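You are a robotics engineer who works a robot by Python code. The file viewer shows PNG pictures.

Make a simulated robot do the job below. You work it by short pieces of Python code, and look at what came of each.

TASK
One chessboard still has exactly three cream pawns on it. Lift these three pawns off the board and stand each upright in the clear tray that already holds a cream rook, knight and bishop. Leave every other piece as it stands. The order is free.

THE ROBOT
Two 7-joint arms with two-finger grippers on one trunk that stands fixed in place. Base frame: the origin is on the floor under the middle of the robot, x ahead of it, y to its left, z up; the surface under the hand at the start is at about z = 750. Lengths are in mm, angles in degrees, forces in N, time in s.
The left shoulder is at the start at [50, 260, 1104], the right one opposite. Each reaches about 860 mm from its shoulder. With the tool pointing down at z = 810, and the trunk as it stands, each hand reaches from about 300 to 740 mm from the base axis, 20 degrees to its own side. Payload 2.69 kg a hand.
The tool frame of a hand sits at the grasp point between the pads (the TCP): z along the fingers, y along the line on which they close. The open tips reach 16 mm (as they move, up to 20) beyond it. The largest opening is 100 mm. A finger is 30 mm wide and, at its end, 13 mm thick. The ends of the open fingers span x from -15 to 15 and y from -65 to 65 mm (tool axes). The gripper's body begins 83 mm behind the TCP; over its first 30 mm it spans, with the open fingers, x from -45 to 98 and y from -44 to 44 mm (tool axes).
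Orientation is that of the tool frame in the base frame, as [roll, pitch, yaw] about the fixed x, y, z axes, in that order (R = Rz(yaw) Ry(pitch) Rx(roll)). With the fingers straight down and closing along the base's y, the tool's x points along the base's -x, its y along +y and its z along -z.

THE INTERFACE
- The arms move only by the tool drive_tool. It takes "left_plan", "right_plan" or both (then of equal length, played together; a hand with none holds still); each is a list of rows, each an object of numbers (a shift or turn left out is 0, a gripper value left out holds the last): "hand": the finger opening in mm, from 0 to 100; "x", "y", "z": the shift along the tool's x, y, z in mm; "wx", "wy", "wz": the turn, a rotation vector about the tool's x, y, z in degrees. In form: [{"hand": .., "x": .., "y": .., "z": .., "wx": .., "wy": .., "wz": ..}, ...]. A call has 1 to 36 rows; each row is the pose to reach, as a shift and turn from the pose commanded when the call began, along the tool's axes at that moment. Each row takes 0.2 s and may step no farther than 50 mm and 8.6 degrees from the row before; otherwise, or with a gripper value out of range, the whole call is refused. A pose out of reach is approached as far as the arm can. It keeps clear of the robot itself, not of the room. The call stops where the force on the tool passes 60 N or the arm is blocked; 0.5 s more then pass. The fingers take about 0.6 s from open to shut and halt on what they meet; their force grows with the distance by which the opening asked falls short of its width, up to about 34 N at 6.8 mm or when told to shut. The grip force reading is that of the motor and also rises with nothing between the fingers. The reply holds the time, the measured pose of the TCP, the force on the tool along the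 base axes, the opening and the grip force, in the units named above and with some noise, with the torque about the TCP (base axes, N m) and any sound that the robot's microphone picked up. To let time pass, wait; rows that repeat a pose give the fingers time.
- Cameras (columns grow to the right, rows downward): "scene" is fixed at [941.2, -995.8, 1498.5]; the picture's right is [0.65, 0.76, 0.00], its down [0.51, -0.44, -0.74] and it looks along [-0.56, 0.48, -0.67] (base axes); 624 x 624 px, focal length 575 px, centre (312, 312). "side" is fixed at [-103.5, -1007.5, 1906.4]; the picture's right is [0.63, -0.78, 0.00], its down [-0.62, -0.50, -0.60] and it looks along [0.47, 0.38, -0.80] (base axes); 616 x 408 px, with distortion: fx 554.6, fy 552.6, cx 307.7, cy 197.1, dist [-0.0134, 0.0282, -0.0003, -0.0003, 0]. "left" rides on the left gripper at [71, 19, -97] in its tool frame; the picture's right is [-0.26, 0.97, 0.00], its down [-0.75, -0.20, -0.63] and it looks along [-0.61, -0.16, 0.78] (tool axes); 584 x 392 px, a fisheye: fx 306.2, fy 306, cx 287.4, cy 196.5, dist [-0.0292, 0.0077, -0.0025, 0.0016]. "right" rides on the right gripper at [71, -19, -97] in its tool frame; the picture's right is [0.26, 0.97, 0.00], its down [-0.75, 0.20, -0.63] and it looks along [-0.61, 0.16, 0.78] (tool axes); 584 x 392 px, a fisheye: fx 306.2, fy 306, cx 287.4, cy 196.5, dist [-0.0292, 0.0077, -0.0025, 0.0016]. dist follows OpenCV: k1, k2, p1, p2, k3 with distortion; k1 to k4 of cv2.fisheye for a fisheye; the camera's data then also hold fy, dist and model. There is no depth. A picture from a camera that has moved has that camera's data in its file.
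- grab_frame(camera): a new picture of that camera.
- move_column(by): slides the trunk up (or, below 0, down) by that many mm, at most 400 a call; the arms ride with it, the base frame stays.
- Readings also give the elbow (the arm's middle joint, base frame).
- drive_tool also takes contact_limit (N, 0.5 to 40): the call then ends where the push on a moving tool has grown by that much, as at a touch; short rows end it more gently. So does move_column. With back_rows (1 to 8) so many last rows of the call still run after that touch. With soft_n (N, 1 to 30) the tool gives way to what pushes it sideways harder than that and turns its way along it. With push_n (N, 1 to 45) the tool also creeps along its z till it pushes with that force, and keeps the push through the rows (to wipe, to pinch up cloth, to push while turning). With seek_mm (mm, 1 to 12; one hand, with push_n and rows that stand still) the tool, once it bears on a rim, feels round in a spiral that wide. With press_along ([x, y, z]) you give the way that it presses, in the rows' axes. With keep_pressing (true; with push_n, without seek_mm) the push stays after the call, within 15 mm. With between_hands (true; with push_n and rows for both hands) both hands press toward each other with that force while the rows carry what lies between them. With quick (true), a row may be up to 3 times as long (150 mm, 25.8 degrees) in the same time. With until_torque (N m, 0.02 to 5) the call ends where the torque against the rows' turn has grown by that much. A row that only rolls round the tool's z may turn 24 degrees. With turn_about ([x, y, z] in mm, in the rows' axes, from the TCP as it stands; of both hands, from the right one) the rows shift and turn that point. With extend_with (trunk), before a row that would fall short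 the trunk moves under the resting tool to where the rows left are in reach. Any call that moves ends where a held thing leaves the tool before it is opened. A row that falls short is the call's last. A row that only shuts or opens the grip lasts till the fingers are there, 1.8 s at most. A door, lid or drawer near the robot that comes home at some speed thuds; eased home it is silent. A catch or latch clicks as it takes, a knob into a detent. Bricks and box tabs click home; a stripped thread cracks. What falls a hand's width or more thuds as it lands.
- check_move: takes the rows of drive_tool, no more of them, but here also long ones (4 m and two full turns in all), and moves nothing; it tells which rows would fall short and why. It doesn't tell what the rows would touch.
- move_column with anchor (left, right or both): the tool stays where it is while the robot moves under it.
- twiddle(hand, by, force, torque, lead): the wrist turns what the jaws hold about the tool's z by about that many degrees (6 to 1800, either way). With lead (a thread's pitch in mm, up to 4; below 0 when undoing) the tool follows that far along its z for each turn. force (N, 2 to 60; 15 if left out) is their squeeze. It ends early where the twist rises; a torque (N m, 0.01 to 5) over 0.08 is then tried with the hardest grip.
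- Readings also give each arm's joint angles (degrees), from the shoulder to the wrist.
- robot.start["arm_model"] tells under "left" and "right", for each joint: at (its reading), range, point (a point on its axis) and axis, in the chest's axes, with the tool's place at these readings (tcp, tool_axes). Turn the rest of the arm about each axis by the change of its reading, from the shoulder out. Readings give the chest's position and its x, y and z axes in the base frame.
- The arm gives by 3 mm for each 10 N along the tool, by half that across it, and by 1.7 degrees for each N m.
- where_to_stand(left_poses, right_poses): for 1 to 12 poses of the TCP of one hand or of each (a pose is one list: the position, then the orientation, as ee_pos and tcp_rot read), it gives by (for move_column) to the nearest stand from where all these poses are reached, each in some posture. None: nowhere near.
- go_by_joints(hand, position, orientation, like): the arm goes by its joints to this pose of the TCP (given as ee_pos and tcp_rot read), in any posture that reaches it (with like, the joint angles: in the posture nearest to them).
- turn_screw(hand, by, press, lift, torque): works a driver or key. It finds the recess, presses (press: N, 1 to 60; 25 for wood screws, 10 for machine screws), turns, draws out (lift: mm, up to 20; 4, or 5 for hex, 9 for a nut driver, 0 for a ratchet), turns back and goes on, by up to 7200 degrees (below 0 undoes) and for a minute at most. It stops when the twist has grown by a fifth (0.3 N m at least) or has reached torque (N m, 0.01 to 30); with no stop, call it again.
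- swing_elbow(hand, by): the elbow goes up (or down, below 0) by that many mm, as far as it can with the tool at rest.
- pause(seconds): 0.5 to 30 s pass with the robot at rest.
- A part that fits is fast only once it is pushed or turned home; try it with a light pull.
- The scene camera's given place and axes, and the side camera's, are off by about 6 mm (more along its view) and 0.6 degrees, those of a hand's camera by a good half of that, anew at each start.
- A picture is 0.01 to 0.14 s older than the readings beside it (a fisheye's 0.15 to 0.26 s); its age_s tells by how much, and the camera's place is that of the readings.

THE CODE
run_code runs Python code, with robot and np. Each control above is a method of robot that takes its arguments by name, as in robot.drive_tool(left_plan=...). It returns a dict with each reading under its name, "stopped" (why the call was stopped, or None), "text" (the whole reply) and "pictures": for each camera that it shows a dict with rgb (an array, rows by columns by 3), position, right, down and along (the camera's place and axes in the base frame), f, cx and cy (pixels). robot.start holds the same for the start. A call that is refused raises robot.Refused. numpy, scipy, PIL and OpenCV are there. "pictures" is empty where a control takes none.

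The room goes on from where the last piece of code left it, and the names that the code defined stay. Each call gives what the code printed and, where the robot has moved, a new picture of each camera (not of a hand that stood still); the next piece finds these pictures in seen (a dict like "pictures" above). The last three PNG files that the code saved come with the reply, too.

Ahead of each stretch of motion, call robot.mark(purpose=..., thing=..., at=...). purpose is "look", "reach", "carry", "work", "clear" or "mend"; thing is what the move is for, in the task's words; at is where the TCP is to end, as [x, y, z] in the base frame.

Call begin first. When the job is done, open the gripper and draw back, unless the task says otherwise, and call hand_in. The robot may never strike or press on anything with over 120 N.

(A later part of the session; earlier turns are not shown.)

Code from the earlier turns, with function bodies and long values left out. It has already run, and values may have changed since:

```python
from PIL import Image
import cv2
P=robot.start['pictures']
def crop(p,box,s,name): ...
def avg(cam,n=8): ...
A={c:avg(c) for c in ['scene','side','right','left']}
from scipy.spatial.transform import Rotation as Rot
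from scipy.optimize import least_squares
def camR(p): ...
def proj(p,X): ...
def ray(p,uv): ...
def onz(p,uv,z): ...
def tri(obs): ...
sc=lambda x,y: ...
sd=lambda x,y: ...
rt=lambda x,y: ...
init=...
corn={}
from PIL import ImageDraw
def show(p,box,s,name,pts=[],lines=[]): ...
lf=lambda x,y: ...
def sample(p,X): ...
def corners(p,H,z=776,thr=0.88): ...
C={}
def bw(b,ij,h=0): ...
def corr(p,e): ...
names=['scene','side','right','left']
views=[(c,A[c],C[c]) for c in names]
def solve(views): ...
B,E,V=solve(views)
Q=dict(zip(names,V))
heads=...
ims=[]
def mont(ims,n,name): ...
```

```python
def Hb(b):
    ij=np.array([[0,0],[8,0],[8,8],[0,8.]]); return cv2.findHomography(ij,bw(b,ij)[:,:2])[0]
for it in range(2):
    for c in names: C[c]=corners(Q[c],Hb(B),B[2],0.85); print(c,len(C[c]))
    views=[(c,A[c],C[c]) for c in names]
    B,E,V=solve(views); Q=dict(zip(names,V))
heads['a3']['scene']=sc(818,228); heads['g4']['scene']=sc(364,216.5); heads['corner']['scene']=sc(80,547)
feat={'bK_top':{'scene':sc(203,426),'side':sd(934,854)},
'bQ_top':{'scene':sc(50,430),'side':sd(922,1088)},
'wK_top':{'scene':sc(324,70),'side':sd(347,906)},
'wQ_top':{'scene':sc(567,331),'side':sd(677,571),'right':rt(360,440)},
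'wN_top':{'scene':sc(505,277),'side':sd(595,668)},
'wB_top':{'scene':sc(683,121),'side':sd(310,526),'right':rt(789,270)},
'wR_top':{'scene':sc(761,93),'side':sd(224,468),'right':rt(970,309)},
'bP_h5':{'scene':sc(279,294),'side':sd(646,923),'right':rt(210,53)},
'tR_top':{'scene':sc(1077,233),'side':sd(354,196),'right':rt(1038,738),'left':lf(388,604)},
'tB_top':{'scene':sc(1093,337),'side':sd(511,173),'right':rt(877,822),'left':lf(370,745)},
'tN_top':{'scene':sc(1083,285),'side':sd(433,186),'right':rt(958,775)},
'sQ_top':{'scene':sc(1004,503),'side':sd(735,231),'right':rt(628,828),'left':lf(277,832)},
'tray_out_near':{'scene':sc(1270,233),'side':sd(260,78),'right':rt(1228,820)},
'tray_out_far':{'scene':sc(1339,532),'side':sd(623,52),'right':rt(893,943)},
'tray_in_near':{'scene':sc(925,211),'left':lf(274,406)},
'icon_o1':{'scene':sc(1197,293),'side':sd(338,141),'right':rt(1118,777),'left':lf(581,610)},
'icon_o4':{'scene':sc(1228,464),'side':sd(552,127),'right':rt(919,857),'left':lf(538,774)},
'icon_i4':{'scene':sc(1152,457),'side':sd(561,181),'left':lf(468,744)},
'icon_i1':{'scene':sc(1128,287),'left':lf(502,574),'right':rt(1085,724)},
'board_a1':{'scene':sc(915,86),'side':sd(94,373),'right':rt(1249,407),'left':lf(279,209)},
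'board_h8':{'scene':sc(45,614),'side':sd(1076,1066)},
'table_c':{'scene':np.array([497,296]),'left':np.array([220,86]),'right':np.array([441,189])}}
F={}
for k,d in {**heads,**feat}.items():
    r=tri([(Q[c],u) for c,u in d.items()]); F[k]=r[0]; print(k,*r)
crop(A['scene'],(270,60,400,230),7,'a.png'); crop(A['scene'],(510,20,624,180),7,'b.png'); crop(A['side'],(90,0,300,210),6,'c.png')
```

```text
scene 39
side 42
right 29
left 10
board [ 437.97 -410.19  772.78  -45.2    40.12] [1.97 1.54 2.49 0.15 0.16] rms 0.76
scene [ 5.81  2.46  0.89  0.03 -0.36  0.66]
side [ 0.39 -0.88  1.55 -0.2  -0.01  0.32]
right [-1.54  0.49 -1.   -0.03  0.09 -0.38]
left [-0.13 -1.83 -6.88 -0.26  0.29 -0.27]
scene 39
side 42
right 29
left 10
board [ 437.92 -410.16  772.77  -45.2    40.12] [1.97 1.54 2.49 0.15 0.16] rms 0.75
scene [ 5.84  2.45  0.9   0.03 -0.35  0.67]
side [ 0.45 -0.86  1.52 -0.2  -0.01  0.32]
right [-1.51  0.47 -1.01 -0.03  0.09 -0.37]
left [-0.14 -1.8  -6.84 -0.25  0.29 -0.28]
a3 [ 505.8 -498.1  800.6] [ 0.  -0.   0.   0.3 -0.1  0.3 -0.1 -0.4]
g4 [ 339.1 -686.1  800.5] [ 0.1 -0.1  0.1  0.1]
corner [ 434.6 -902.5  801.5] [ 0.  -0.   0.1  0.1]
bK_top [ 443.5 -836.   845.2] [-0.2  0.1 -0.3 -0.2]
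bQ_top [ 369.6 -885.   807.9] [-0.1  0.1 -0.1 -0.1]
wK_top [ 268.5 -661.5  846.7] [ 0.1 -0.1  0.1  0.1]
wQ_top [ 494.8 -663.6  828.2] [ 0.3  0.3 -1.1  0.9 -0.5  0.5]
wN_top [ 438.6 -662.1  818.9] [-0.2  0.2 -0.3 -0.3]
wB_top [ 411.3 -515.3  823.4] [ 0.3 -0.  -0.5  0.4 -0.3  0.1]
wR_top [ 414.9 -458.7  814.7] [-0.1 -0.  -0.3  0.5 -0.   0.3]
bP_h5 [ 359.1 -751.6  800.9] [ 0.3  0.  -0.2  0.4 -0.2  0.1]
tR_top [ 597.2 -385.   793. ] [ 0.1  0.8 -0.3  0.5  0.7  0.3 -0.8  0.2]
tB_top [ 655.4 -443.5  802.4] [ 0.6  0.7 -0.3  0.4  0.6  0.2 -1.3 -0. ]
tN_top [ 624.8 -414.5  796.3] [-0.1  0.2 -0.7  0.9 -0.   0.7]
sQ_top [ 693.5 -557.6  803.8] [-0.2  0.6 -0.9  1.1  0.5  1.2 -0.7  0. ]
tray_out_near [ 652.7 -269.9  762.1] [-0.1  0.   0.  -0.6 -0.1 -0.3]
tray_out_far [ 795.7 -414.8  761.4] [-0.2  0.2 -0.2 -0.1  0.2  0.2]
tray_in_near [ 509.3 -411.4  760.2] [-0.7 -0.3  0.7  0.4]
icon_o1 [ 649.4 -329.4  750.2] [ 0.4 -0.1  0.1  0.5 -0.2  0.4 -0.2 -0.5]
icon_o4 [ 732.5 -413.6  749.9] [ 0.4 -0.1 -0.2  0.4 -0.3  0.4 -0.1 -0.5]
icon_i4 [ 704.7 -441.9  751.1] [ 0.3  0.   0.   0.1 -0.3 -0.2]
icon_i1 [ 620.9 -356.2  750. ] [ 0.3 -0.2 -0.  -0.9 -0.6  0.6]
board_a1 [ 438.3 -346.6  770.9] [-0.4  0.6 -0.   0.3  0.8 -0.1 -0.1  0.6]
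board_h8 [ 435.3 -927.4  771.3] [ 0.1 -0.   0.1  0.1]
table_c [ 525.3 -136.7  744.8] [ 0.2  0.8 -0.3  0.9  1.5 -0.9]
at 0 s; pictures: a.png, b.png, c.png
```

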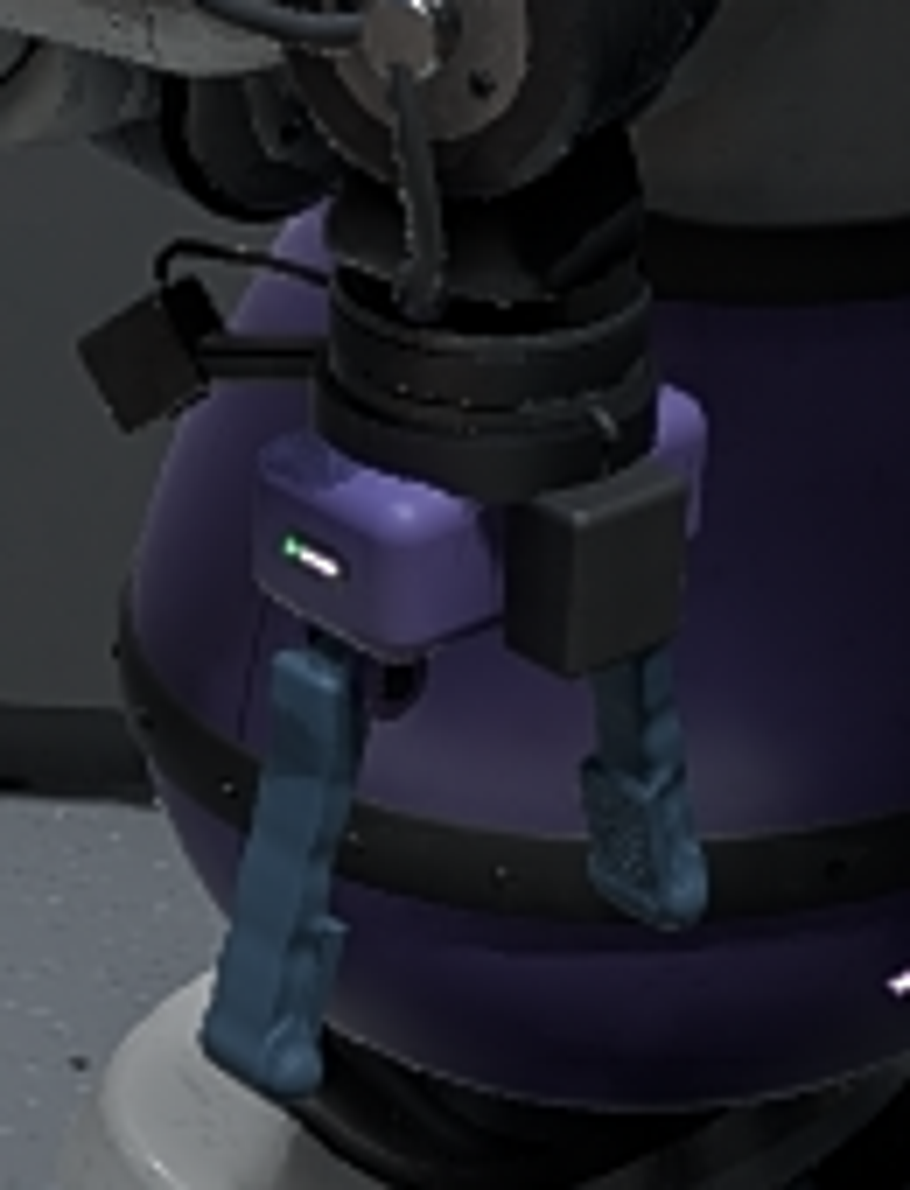

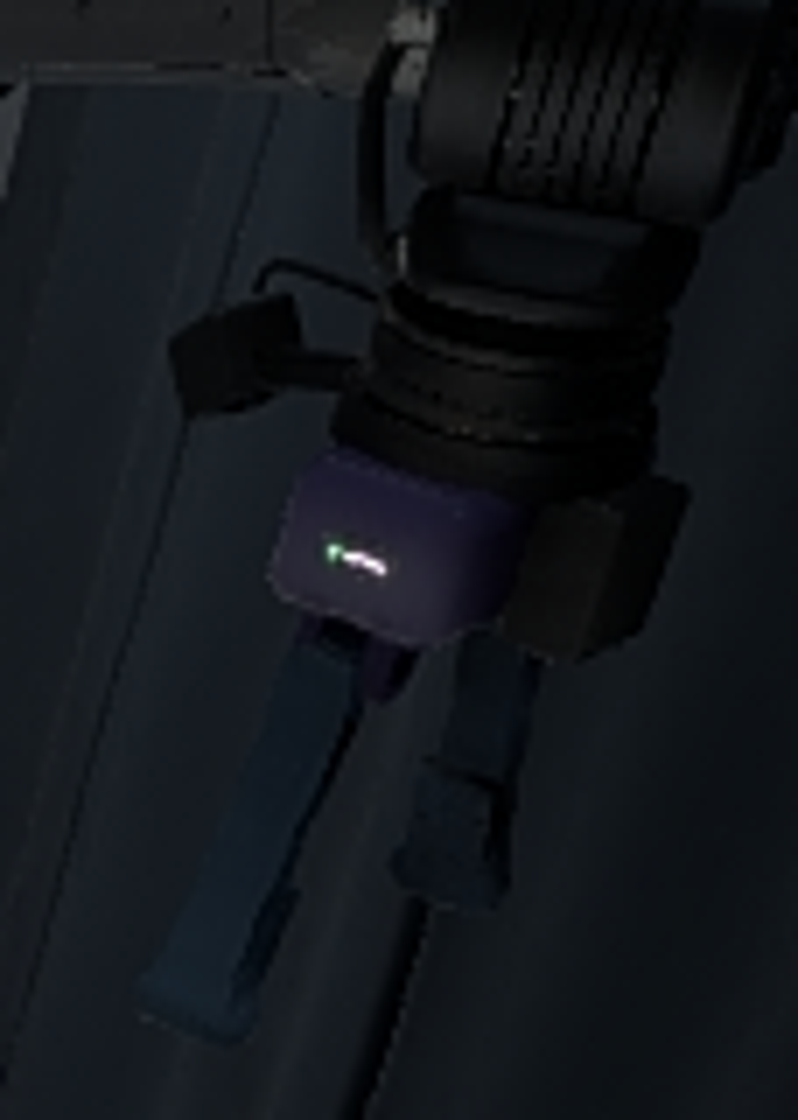

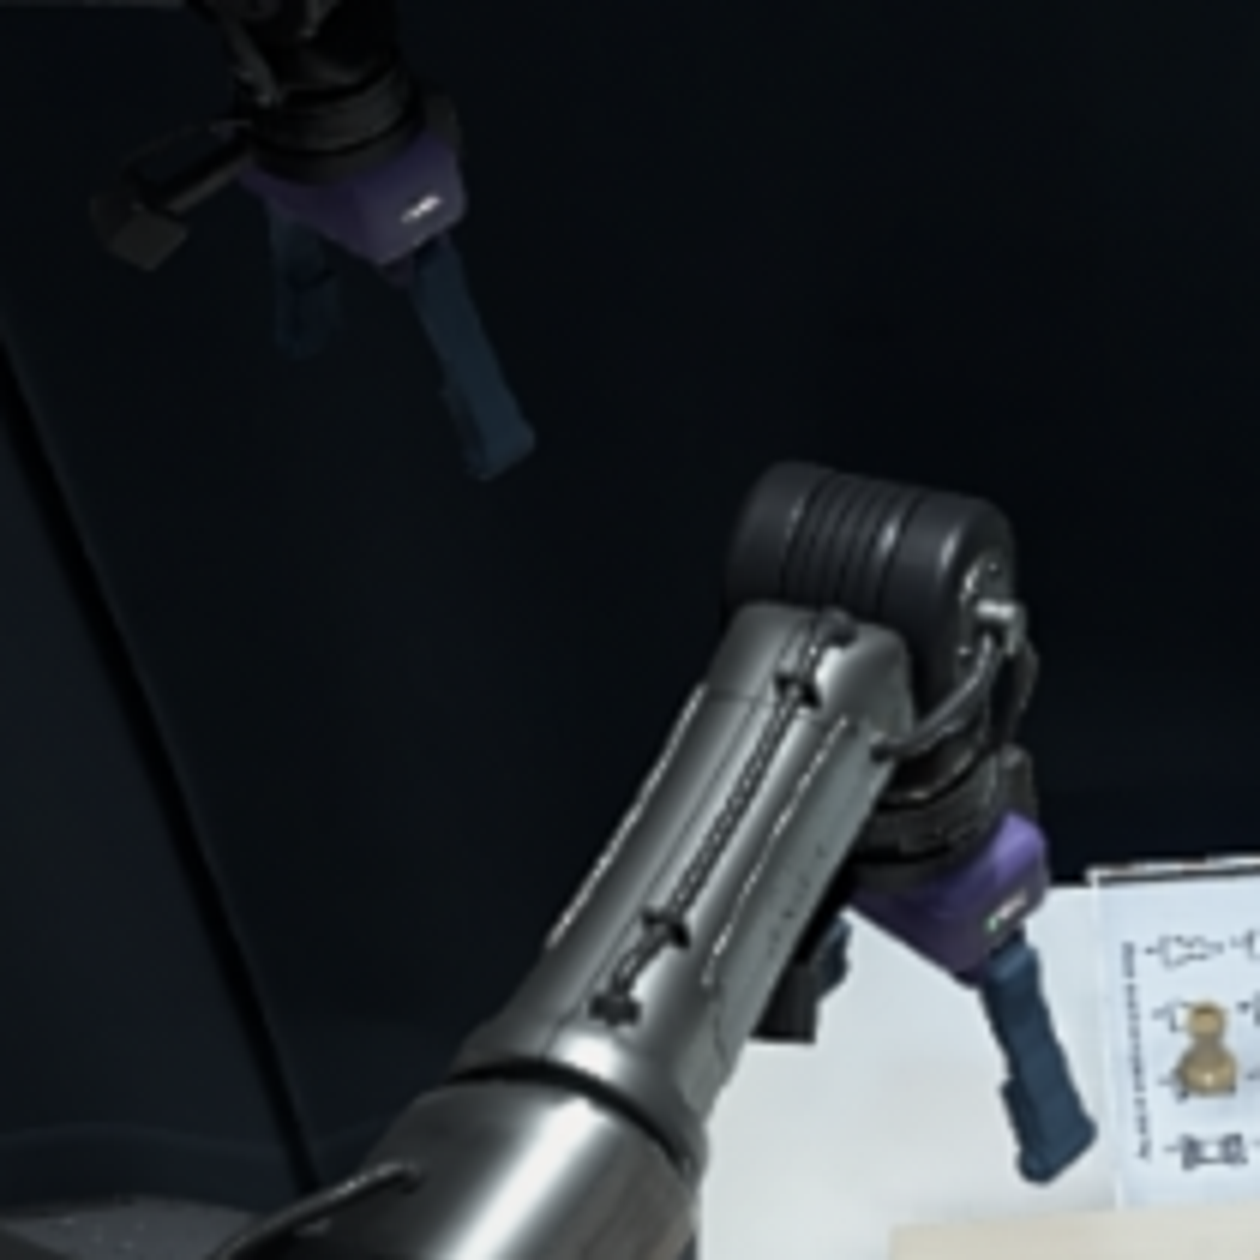

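```python
def Rt(az,tilt=0):
    return Rot.from_euler('z',az,degrees=True)*Rot.from_euler('y',-tilt,degrees=True)*Rot.from_matrix(np.diag([-1.,1,-1]))
def rpy(R): return R.as_euler('xyz',degrees=True).round(2).tolist()
rs=[robot.grab_frame(camera='right') for i in range(6)]
print(rs[0].keys()); print([r.get('right_ee_pos') for r in rs],[r.get('right_tcp_rot') for r in rs])
cmd={'p':np.array(robot.start['right_ee_pos'],float),'R':Rt(0),'h':100.}
def rows_of(poses):
    out=[]
    for p,R,h in poses:
        d=cmd['R'].inv().apply(np.array(p,float)-cmd['p']); w=(cmd['R'].inv()*R).as_rotvec(degrees=True)
        r=dict(x=float(d[0]),y=float(d[1]),z=float(d[2]),wx=float(w[0]),wy=float(w[1]),wz=float(w[2]))
        if h is not None: r['hand']=float(h)
        out.append(r)
    return out
slots=[F['icon_o1']+(F['icon_o4']-F['icon_o1'])*k/3 for k in range(4)]
print(np.round(slots,1), Rt(-45,38).as_matrix().round(2))
R0=Rt(-45)
seq=[([506,-498,880],R0,40),([506,-498,806],R0,40),([506,-498,870],R0,40),([649,-329,870],R0,40),([649,-329,784],R0,40),([649,-329,880],R0,40),([339,-686,890],R0,40),([339,-686,806],R0,40),([339,-686,890],R0,40),([677,-357,870],R0,40),([677,-357,780],R0,40),([677,-357,870],R0,40)]
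print(robot.check_move(right_plan=rows_of(seq))['text'])
for t in (30,33,36,39):
    R1=Rt(-45,t)
    s2=seq+[([420,-880,900],R1,40),([434.6,-902.5,803],R1,40),([434.6,-902.5,900],R1,40),([705,-385,890],R1,40),([705,-385,780],R1,40)]
    print(t,robot.check_move(right_plan=rows_of(s2))['text'])
    print(robot.where_to_stand(right_poses=[[434.6,-902.5,803]+rpy(R1),[677,-357,780]+rpy(R0)])['text'])
```

```text
dict_keys(['stopped', 'text', 'taken', 'pictures'])
[None, None, None, None, None, None] [None, None, None, None, None, None]
[[ 649.4 -329.4  750.2]
 [ 677.1 -357.5  750.1]
 [ 704.8 -385.5  750. ]
 [ 732.5 -413.6  749.9]] [[-0.56  0.71  0.44]
 [ 0.56  0.71 -0.44]
 [-0.62 -0.   -0.79]]
right hand would fall short: row 4, 5, 6, 7, 10, 11, 12 (row 4: joint 1, 2 at its end (1 is at the shoulder); short by 65.0 mm and 0.0 degrees; another posture of the arm reaches the last pose; with extend_with the robot looks for a place from which the rows are in reach)
30 right hand would fall short: row 4, 5, 6, 7, 10, 11, 12, 13, 14, 15, 16, 17 (row 4: joint 1, 2 at its end (1 is at the shoulder); short by 65.0 mm and 0.0 degrees; another posture of the arm reaches the last pose; with extend_with the robot looks for a place from which the rows are in reach)
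by: None
33 right hand would fall short: row 4, 5, 6, 7, 10, 11, 12, 13, 14, 15, 16, 17 (row 4: joint 1, 2 at its end (1 is at the shoulder); short by 65.0 mm and 0.0 degrees; another posture of the arm reaches the last pose; with extend_with the robot looks for a place from which the rows are in reach)
by: None
36 right hand would fall short: row 4, 5, 6, 7, 10, 11, 12, 13, 14, 15, 16, 17 (row 4: joint 1, 2 at its end (1 is at the shoulder); short by 65.0 mm and 0.0 degrees; another posture of the arm reaches the last pose; with extend_with the robot looks for a place from which the rows are in reach)
by: None
39 right hand would fall short: row 4, 5, 6, 7, 10, 11, 12, 13, 14, 15, 16, 17 (row 4: joint 1, 2 at its end (1 is at the shoulder); short by 65.0 mm and 0.0 degrees; another posture of the arm reaches the last pose; with extend_with the robot looks for a place from which the rows are in reach)
by: None
at 0 s; pictures: scene, side
```

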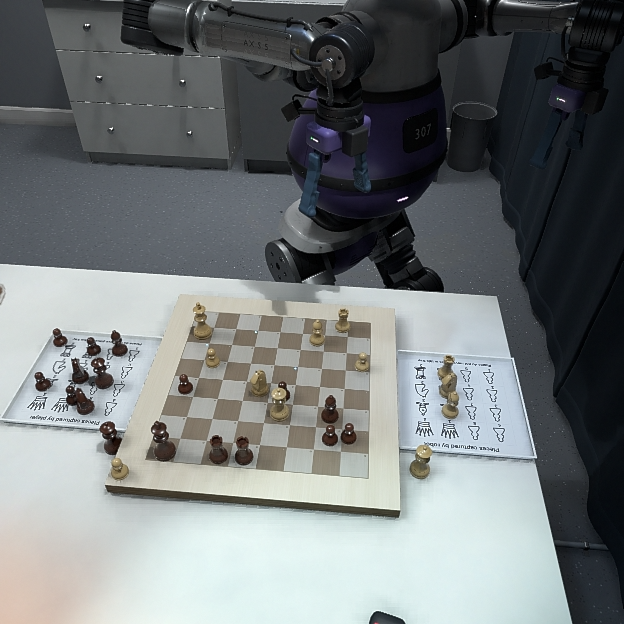

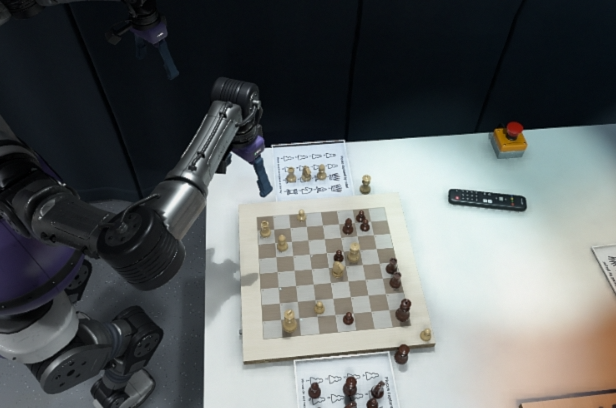

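```python
AM=robot.start['arm_model']['right']; chest=np.array(robot.start['chest position'])
at=np.array(AM['at']); rng=np.array(AM['range']); PT=np.array(AM['point']); AX=np.array(AM['axis']); AX/=np.linalg.norm(AX,axis=1)[:,None]
def fk(q,ch=None):
    ch=chest if ch is None else ch
    R=np.eye(3); t=np.zeros(3); pts=[]
    for k in range(7):
        pts.append(R@PT[k]+t+ch)
        Rk=Rot.from_rotvec(AX[k]*np.radians(q[k]-at[k])).as_matrix(); t=R@(PT[k]-Rk@PT[k])+t; R=R@Rk
    return R@np.array(AM['tcp'])+t+ch, Rot.from_matrix(R@np.array(AM['tool_axes']).T), np.array(pts)
def ik(p,R,q0,ch=None,w=0.01):
    def f(q):
        a,b,_=fk(q,ch); return np.r_[a-p,(b*R.inv()).as_rotvec(degrees=True)*5,w*(q-q0)]
    s=least_squares(f,np.clip(q0,rng[:,0]+1,rng[:,1]-1),bounds=(rng[:,0],rng[:,1])); return s.x,np.linalg.norm(s.fun[:6])
ql=np.array([60,50,20,70,70,-85,0.])
for p,R in [([506,-498,880],R0),([506,-498,806],R0),([649,-329,784],R0),([677,-357,784],R0),([339,-686,806],R0),([434.6,-902.5,803],Rt(-45,39)),([705,-385,780],Rt(-45,39))]:
    q,e=ik(np.array(p,float),R,ql); print(p,q.round(0),round(e,2),fk(q)[2][3].round(0))
for p in ([649,-329,780],[677,-357,780],[663,-343,780]):
    for t in (0,10,20): print(p,t,robot.where_to_stand(right_poses=[p+rpy(Rt(-45,t))])['text'])
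for az in (-45,-52,-59):
  for t in (30,33,36,39,42,45,50):
    print(az,t,robot.where_to_stand(right_poses=[[434.6,-902.5,803]+rpy(Rt(az,t))])['text'])
```

```text
[506, -498, 880] [  43.   50.  -17.   83.   55. -115.   51.] 0.0 [ 211. -511.  960.]
[506, -498, 806] [  33.   42.   -7.   80.   42. -111.   44.] 0.0 [ 203. -479.  908.]
[649, -329, 784] [  58.   16.  -22.   46.   27. -100.   49.] 0.0 [ 331. -342.  950.]
[677, -357, 784] [ 69.  13. -22.  23.  26. -90.  41.] 0.01 [ 358. -328. 1004.]
[339, -686, 806] [   3.   52.   32.   80.   43. -111.   16.] 0.0 [  78. -528.  911.]
[434.6, -902.5, 803] [ 36.  61.   7.  28.  45. -50. -10.] 0.0 [ 160. -550.  987.]
[705, -385, 780] [ 48.  17. -26.  58.  -2. -77.  58.] 0.0 [ 300. -348.  905.]
[649, -329, 780] 0 by: -100.0
[649, -329, 780] 10 by: -100.0
[649, -329, 780] 20 by: -100.0
[677, -357, 780] 0 by: None
[677, -357, 780] 10 by: -100.0
[677, -357, 780] 20 by: -100.0
[663, -343, 780] 0 by: None
[663, -343, 780] 10 by: -100.0
[663, -343, 780] 20 by: -100.0
-45 30 by: None
-45 33 by: None
-45 36 by: None
-45 39 by: None
-45 42 by: -100.0
-45 45 by: -100.0
-45 50 by: -100.0
-52 30 by: None
-52 33 by: None
-52 36 by: None
-52 39 by: None
-52 42 by: -100.0
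-52 45 by: -100.0
-52 50 by: -100.0
-59 30 by: None
-59 33 by: None
-59 36 by: None
-59 39 by: None
-59 42 by: -100.0
-59 45 by: -100.0
-59 50 by: -100.0
at 0 s; pictures: scene, side
```

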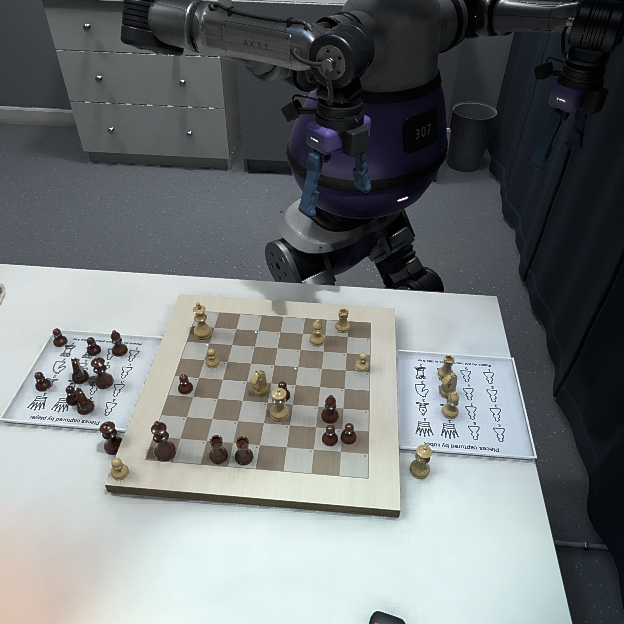

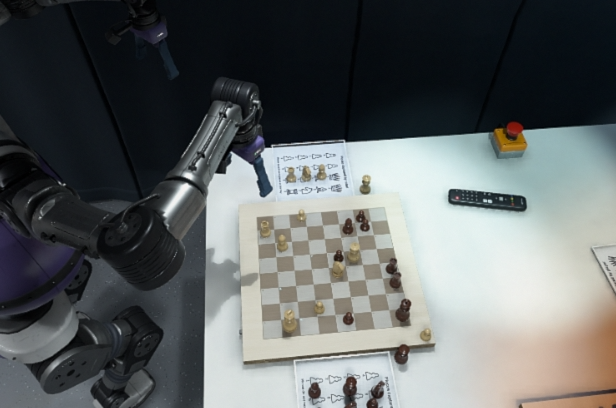

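```python
for t in (36,39,42,45):
    R1=Rt(-45,t)
    print(t,robot.check_move(right_plan=rows_of([([339,-686,900],R0,40),([410,-878,880],R1,40),([432.5,-900.5,809],R1,40),([432.5,-900.5,900],R1,40)]))['text'])
pre=np.array([505.8,-498.1,885.])
for q0 in ([50,52,-20,83,62,-108,50],[65,52,-30,83,70,-105,50]):
    q,e=ik(pre,R0,np.array(q0,float)); print(q.round(1),e)
    for s in np.linspace(0,1,7):
        a,b,pts=fk(at+(q-at)*s); print(a.round(0),b.as_matrix()[:,2].round(2),pts[3].round(0))
```

```text
36 every row is in reach
39 every row is in reach
42 every row is in reach
45 every row is in reach
[  45.9   54.   -23.3   82.8   60.1 -112.4   53. ] 0.000140535999454088
[ 378. -455. 1033.] [ 0.  0. -1.] [  77. -563. 1233.]
[ 385. -507. 1019.] [ 0.06  0.01 -1.  ] [  63. -582. 1181.]
[ 393. -543.  991.] [ 0.09  0.02 -1.  ] [  65. -590. 1126.]
[ 409. -560.  957.] [ 0.09  0.04 -1.  ] [  83. -588. 1073.]
[ 434. -556.  923.] [ 0.07  0.05 -1.  ] [ 115. -576. 1029.]
[ 467. -535.  897.] [ 0.03  0.04 -1.  ] [ 158. -554.  996.]
[ 506. -498.  885.] [ 0.  0. -1.] [ 207. -523.  977.]
[  51.4   59.4  -35.1   82.8   68.1 -106.7   56. ] 0.0004666852847695875
[ 378. -455. 1033.] [ 0.  0. -1.] [  77. -563. 1233.]
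[ 383. -506. 1017.] [ 0.05  0.02 -1.  ] [  62. -581. 1185.]
[ 391. -540.  988.] [ 0.07  0.05 -1.  ] [  62. -589. 1135.]
[ 406. -555.  953.] [ 0.07  0.07 -1.  ] [  79. -589. 1087.]
[ 431. -551.  919.] [ 0.05  0.07 -1.  ] [ 110. -581. 1047.]
[ 466. -530.  895.] [ 0.02  0.06 -1.  ] [ 151. -564. 1019.]
[ 506. -498.  885.] [-0.  0. -1.] [ 199. -539. 1005.]
at 0 s; pictures: scene, side
```

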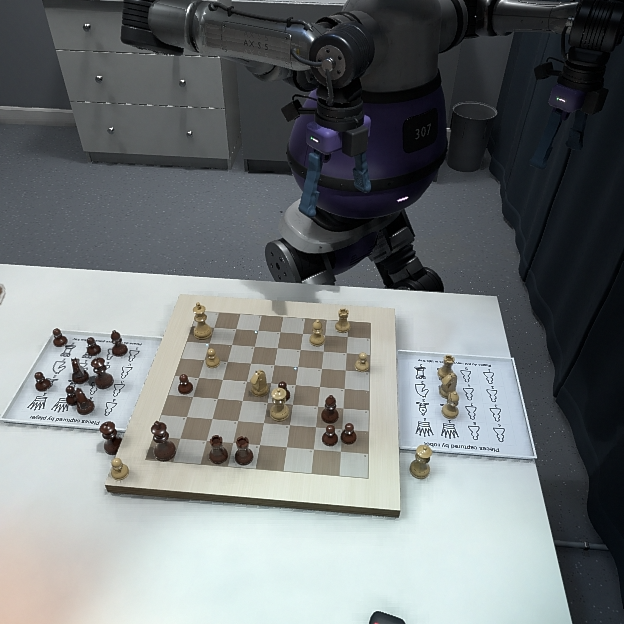

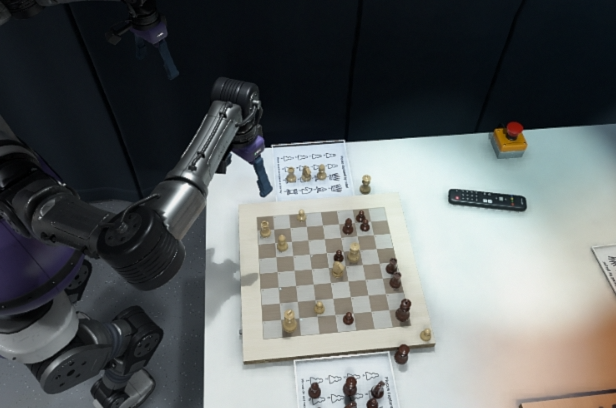

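```python
robot.mark(purpose='reach',thing='cream pawn nearest the tray',at=[505.8,-498.1,806])
r=robot.go_by_joints(hand='right',position=pre.tolist(),orientation=rpy(R0),like=q.round(1).tolist())
print(r['text'])
cmd.update(p=pre.copy(),R=R0)
A1=avg('right'); 
q1=corr(A1,E['right'])
show(q1,(0,0,584,392),2.5,'a.png',list(proj(q1,[F['a3']]))+list(proj(q1,bw(B,[(i,j) for i in range(9) for j in range(9)]))))
```

```text
t: 2.5
left_ee_pos: [504.6, -38.6, 1025.4]
left_tcp_rot: [180.0, 0.1, 180.0]
left_force: [-0.3, -0.2, -0.7]
left_torque: [0.03, 0.0, 0.02]
left_gripper_width: 100.0
left_grasp_force: 0.1
left_joint angles: [99.5, 0.9, -80.8, 68.6, -84.5, 102.1, -110.9]
left_elbow: [376.6, 245.8, 1158.5]
right_ee_pos: [504.9, -497.7, 884.9]
right_tcp_rot: [179.8, -0.2, 135.2]
right_force: [-0.8, -0.3, -0.3]
right_torque: [-0.01, 0.03, -0.04]
right_gripper_width: 100.1
right_grasp_force: 0.2
right_joint angles: [50.5, 58.8, -33.4, 82.6, 67.3, -107.5, 55.4]
right_elbow: [198.0, -536.3, 1003.2]
trunk travel left (down, up): [-162.0, 161.0]
chest position: [0.0, -0.4, 1103.6]
chest axes: [[1.0, 0.0001, 0.0001], [-0.0001, 1.0, 0.0], [-0.0001, 0.0, 1.0]]
at 2 s; pictures: scene, right, side, a.png
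```

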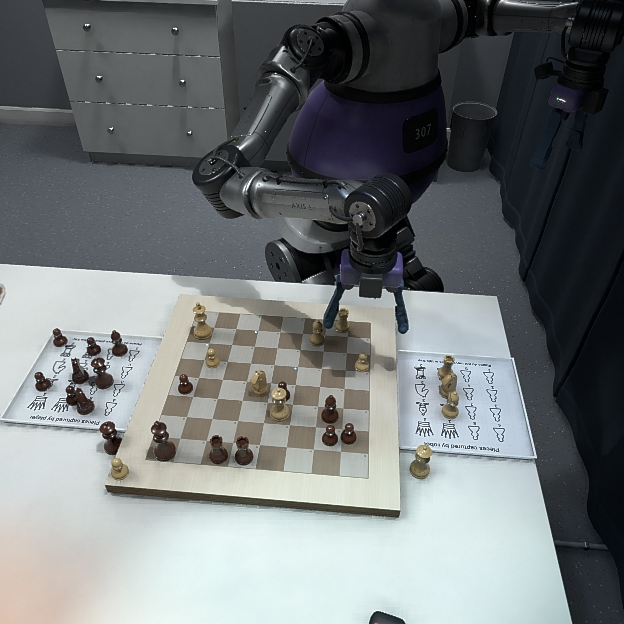

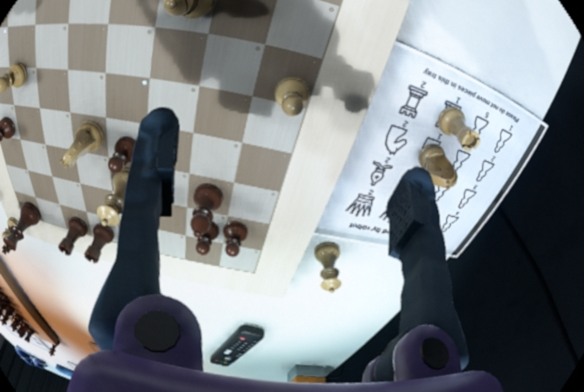

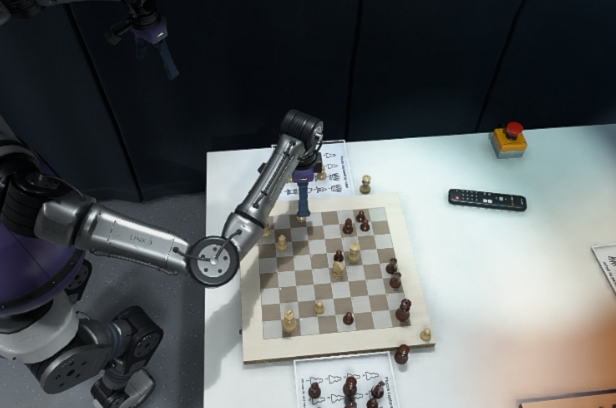

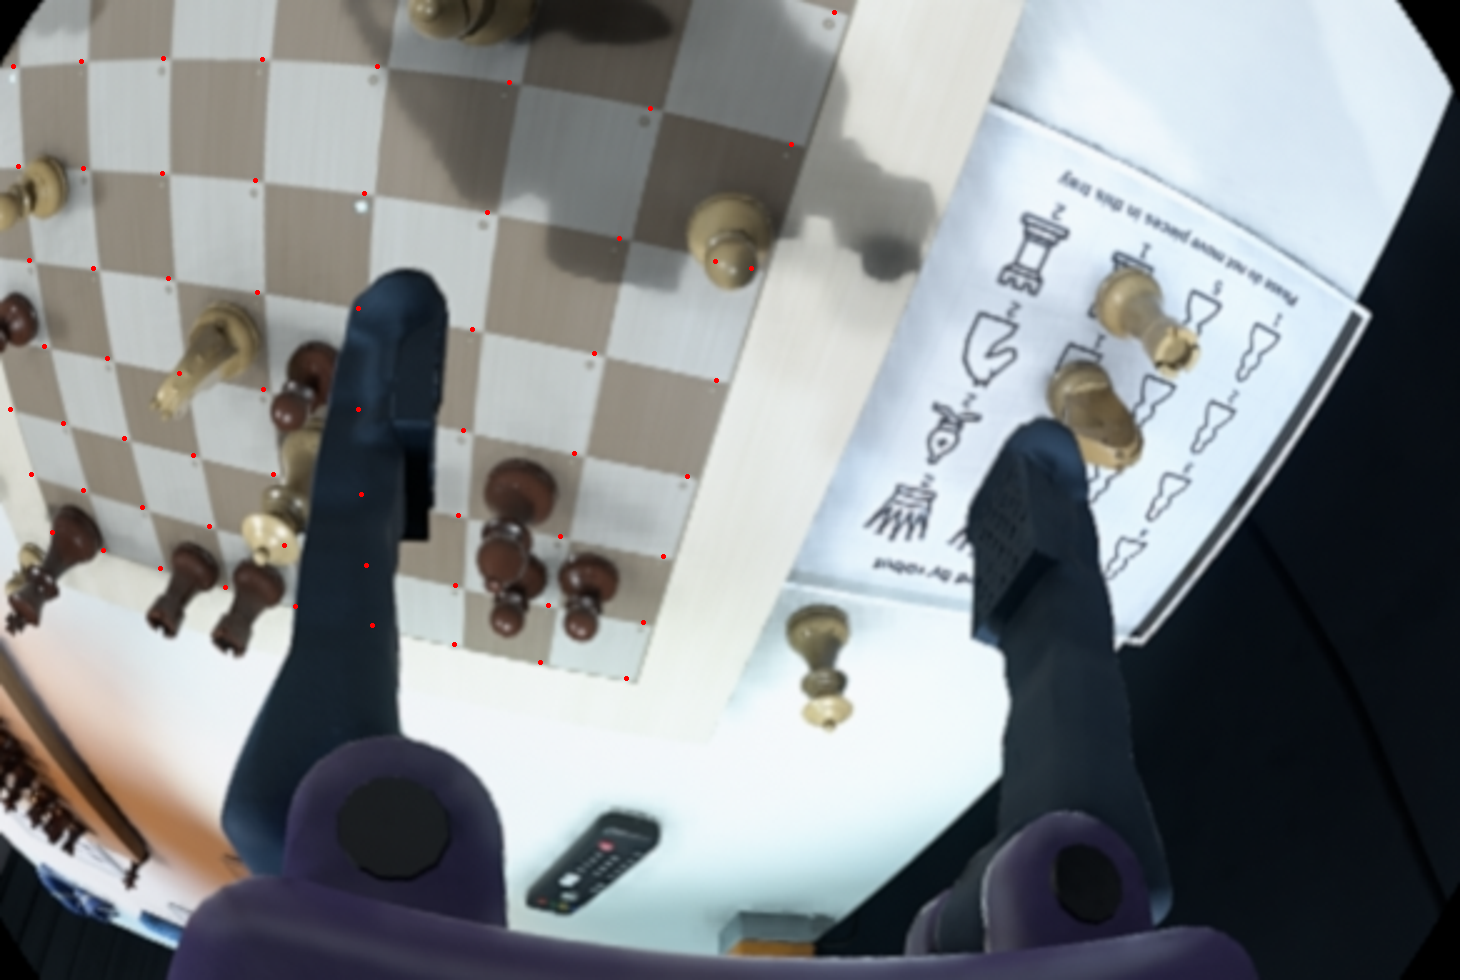

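```python
def addview(p):
    global B,E,V,Q,views
    q=corr(p,E['right']); cc=corners(q,Hb(B),B[2],0.85)
    s=least_squares(lambda e:np.r_[(proj(corr(q,e),bw(B,cc[:,:2]))-cc[:,2:]).ravel(),e*0.05],np.zeros(6),loss='soft_l1',f_scale=.5)
    cc=corners(corr(q,s.x),Hb(B),B[2],0.87); print(len(cc),'corners')
    views.append(('right',p,cc)); B,E,V=solve(views); Q=dict(zip(names,V)); return V[-1]
q1=addview(A1)
def remeasure():
    for k,d in {**heads,**feat}.items():
        F[k]=tri([(Q[c] if isinstance(c,str) else V[c],u) for c,u in d.items()])[0]
heads['a3'][4]=np.array([729.5,265])/2.5
feat['icon_o1'][4]=np.array([1258,349])/2.5
remeasure()
for k in F: print(k,F[k])
print(tri([(Q[c] if isinstance(c,str) else V[c],u) for c,u in heads['a3'].items()]))
# finger check: where are finger tips / pivots in tool frame
pm=np.array(r['right_ee_pos']); Rm=Rot.from_euler('xyz',r['right_tcp_rot'],degrees=True)
S1=avg('scene'); s1=dict(Q['scene'],rgb=S1['rgb'])
box=lambda y:[pm+Rm.apply(v) for v in [(15,y,16),(-15,y,16),(-15,y,-16),(15,y,-16),(15,y,16)]]
show(s1,(310,240,430,380),9,'a.png',proj(s1,[pm,pm+Rm.apply([0,0,-83])]),[proj(s1,box(y)) for y in (-65,-50,50,65)])
show(q1,(80,60,480,392),3.5,'b.png',proj(q1,[pm,F['a3']]),[proj(q1,box(y)) for y in (-65,-50,50,65)])
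```

```text
24 corners
board [ 441.11 -410.94  771.82  -45.13   40.11] [1.03 1.01 2.25 0.15 0.12] rms 0.76
scene [ 8.05  4.98 -0.6   0.04 -0.31  0.72]
side [ 2.33 -1.49  3.84 -0.22 -0.03  0.4 ]
right [-3.06  1.85  2.07 -0.09  0.19 -0.33]
left [-0.37 -0.87 -4.34 -0.21  0.25 -0.21]
a3 [ 509.1 -498.9  799.6]
g4 [ 342.6 -686.9  799.5]
corner [ 438.3 -903.2  800.5]
bK_top [ 447.1 -836.7  844.2]
bQ_top [ 373.3 -885.7  806.9]
wK_top [ 271.9 -662.3  845.6]
wQ_top [ 498.3 -664.2  827.2]
wN_top [ 442.1 -662.8  817.9]
wB_top [ 414.6 -516.1  822.4]
wR_top [ 418.1 -459.5  813.8]
bP_h5 [ 362.6 -752.4  799.9]
tR_top [ 600.3 -385.7  791.9]
tB_top [ 658.6 -444.1  801.4]
tN_top [ 628.  -415.2  795.3]
sQ_top [ 696.8 -558.1  802.8]
tray_out_near [ 655.7 -270.6  761.1]
tray_out_far [ 798.9 -415.2  760.4]
tray_in_near [ 512.5 -412.1  759.2]
icon_o1 [ 652.7 -329.8  750.1]
icon_o4 [ 735.7 -414.2  748.9]
icon_i4 [ 708.  -442.4  750.2]
icon_i1 [ 624.  -356.9  748.9]
board_a1 [ 441.4 -347.5  769.8]
board_h8 [ 439.  -928.1  770.4]
table_c [ 528.1 -137.6  743.6]
(array([ 509.1, -498.9,  799.6]), array([ 0. , -0. ,  0. ,  0.3, -0.1,  0.4, -0.1, -0.3, -0. , -0. ]))
at 2 s; pictures: a.png, b.png
```

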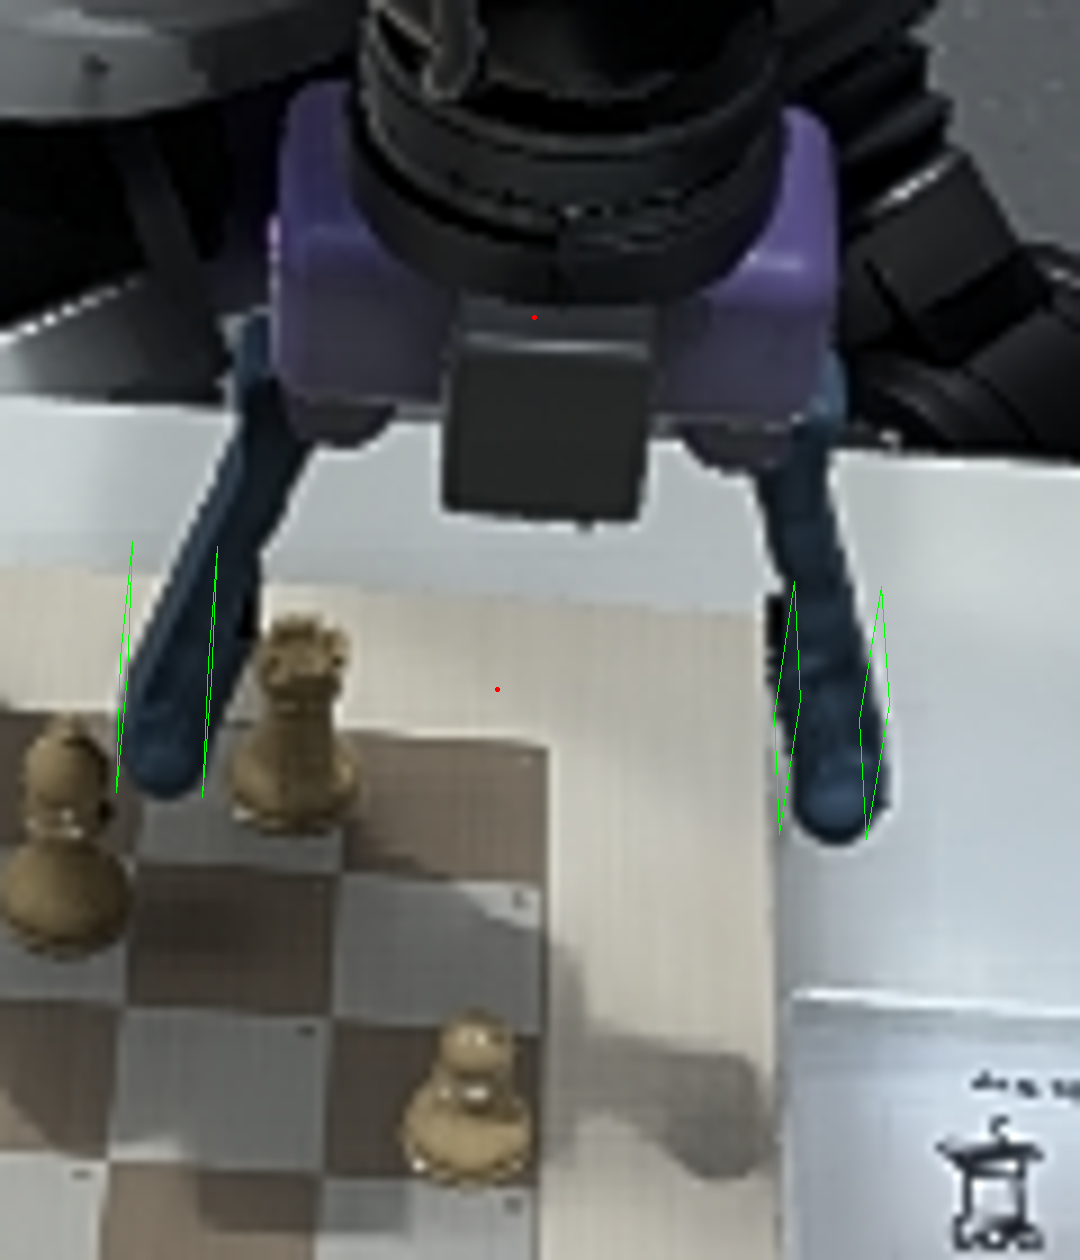

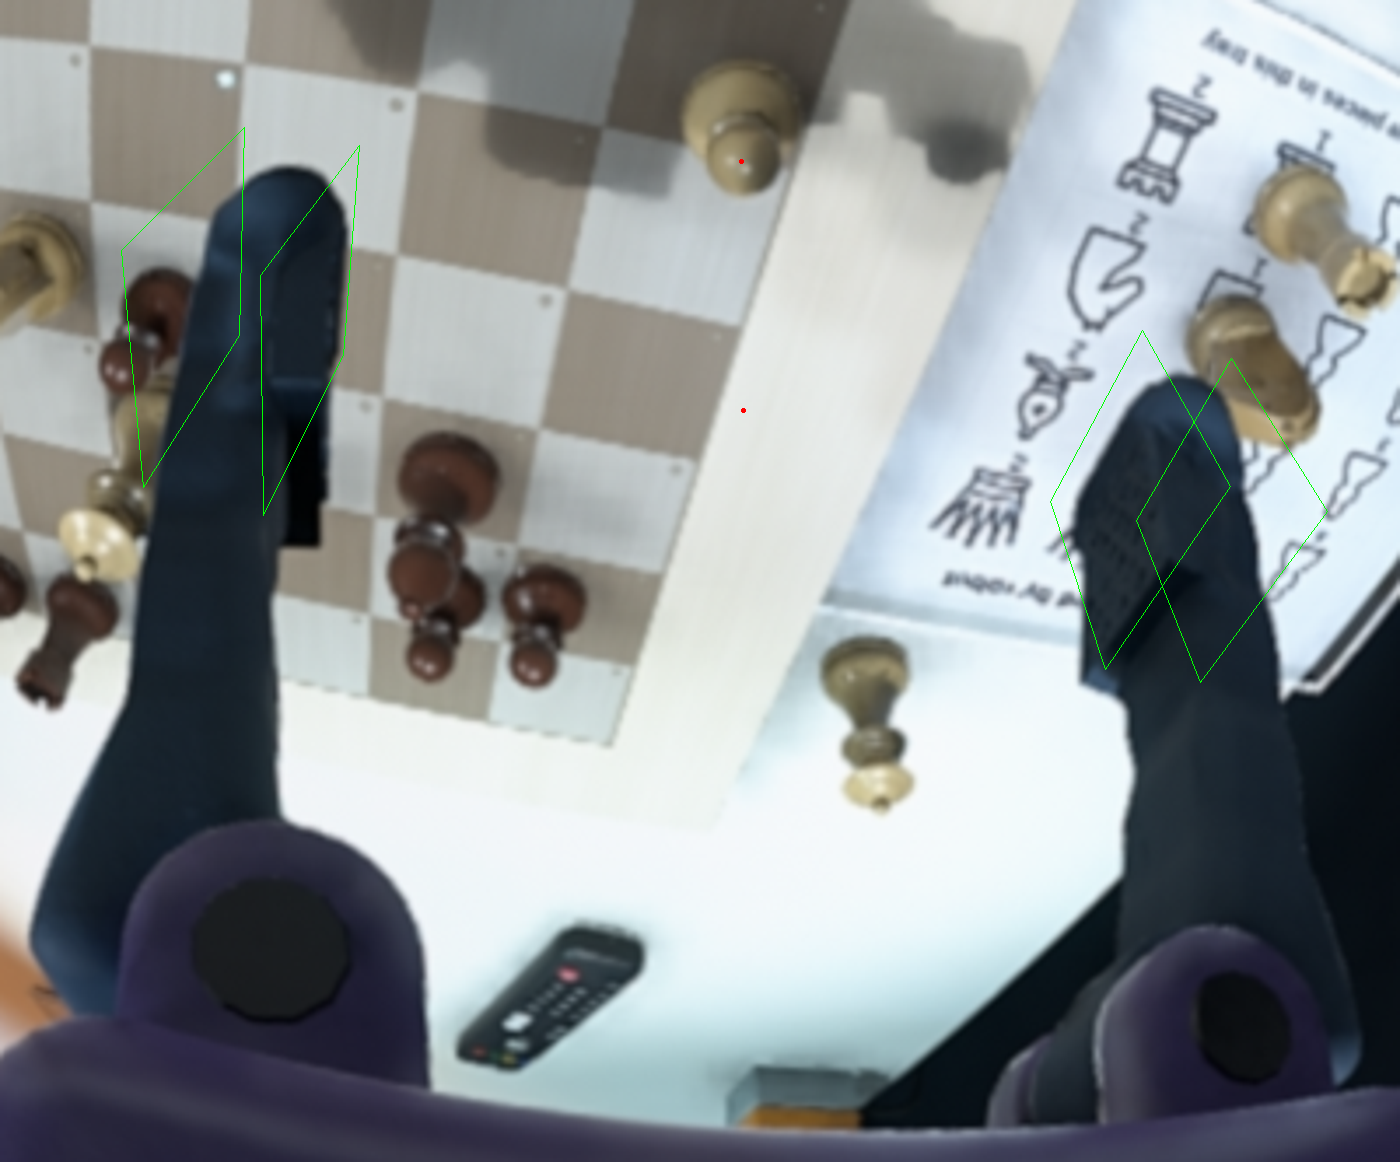

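```python
from scipy.spatial.transform import Slerp
def brief(r):
    print({k:r.get(k) for k in ['stopped','t','right_ee_pos','right_tcp_rot','right_force','right_gripper_width','right_grasp_force','right_joint angles','right_elbow','chest position']})
    ex=[l for l in r['text'].splitlines() if not l.startswith(('left_','right_','t:','chest','trunk'))]
    if ex: print(ex)
def drive(poses,**kw):
    global last
    r=robot.drive_tool(right_plan=rows_of(poses),**kw); last=r
    if r['stopped']: cmd.update(p=np.array(r['right_ee_pos'])+OFFS,R=poses[-1][1])
    else: cmd.update(p=np.array(poses[-1][0],float),R=poses[-1][1])
    if poses[-1][2] is not None: cmd['h']=poses[-1][2]
    brief(r); return r
OFFS=np.array([0.9,-0.4,0.1])
sm=lambda s:(lambda u:u*u*(3-2*u))(np.clip(s,0,1))
def line(p,n,h=None,hfrac=1.0,R=None):
    p=np.array(p,float); R=cmd['R'] if R is None else R; sl=Slerp([0,1],Rot.concatenate([cmd['R'],R]))
    return [(cmd['p']+(p-cmd['p'])*sm(k/n),sl(float(sm(k/n))),None if h is None else cmd['h']+(h-cmd['h'])*min(1,k/n/hfrac)) for k in range(1,n+1)]
slots=[F['icon_o1']+(F['icon_o4']-F['icon_o1'])*k/3 for k in range(4)]
R1=Rt(-45,39)
def up(p,z): return [p[0],p[1],z]
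seq=[(up(F['a3'],806),R0,40),(up(F['a3'],860),R0,40),(up(slots[0],850),R0,40),(up(slots[0],780),R0,40),(up(slots[0],850),R0,40),(up(F['g4'],880),R0,40),(up(F['g4'],806),R0,40),(up(F['g4'],890),R0,40),(up(slots[1],860),R0,40),(up(slots[1],780),R0,40),(up(slots[1],870),R0,40),([415,-880,880],R1,40),([436.5,-901.5,808],R1,40),([430,-895,900],R1,40),(up(slots[2],890),R1,40),(up(slots[2],782),R1,40)]
print(robot.check_move(right_plan=rows_of(seq))['text'])
tgt=np.array([509.1,-498.9,806.5])
robot.mark(purpose='reach',thing='cream pawn nearest the tray',at=tgt.tolist())
r=drive(line(tgt+OFFS,7,34,0.6))
A2=avg('right'); S2=avg('scene')
crop(A2,(170,80,410,300),5,'a.png'); crop(S2,(320,300,410,390),11,'b.png')
```

```text
every row is in reach
{'stopped': None, 't': 4.3, 'right_ee_pos': [507.9, -500.4, 805.8], 'right_tcp_rot': [-180.0, 0.3, 135.1], 'right_force': [0.7, -0.4, -0.2], 'right_gripper_width': 34.3, 'right_grasp_force': 0.1, 'right_joint angles': [42.8, 57.1, -34.7, 79.7, 64.2, -97.6, 53.8], 'right_elbow': [190.6, -534.3, 975.9], 'chest position': [0.1, -0.4, 1103.6]}
["right joints allow a turn about the tool's z of: [130.0, -230.0]"]
at 4 s; pictures: scene, right, side, a.png, b.png
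```

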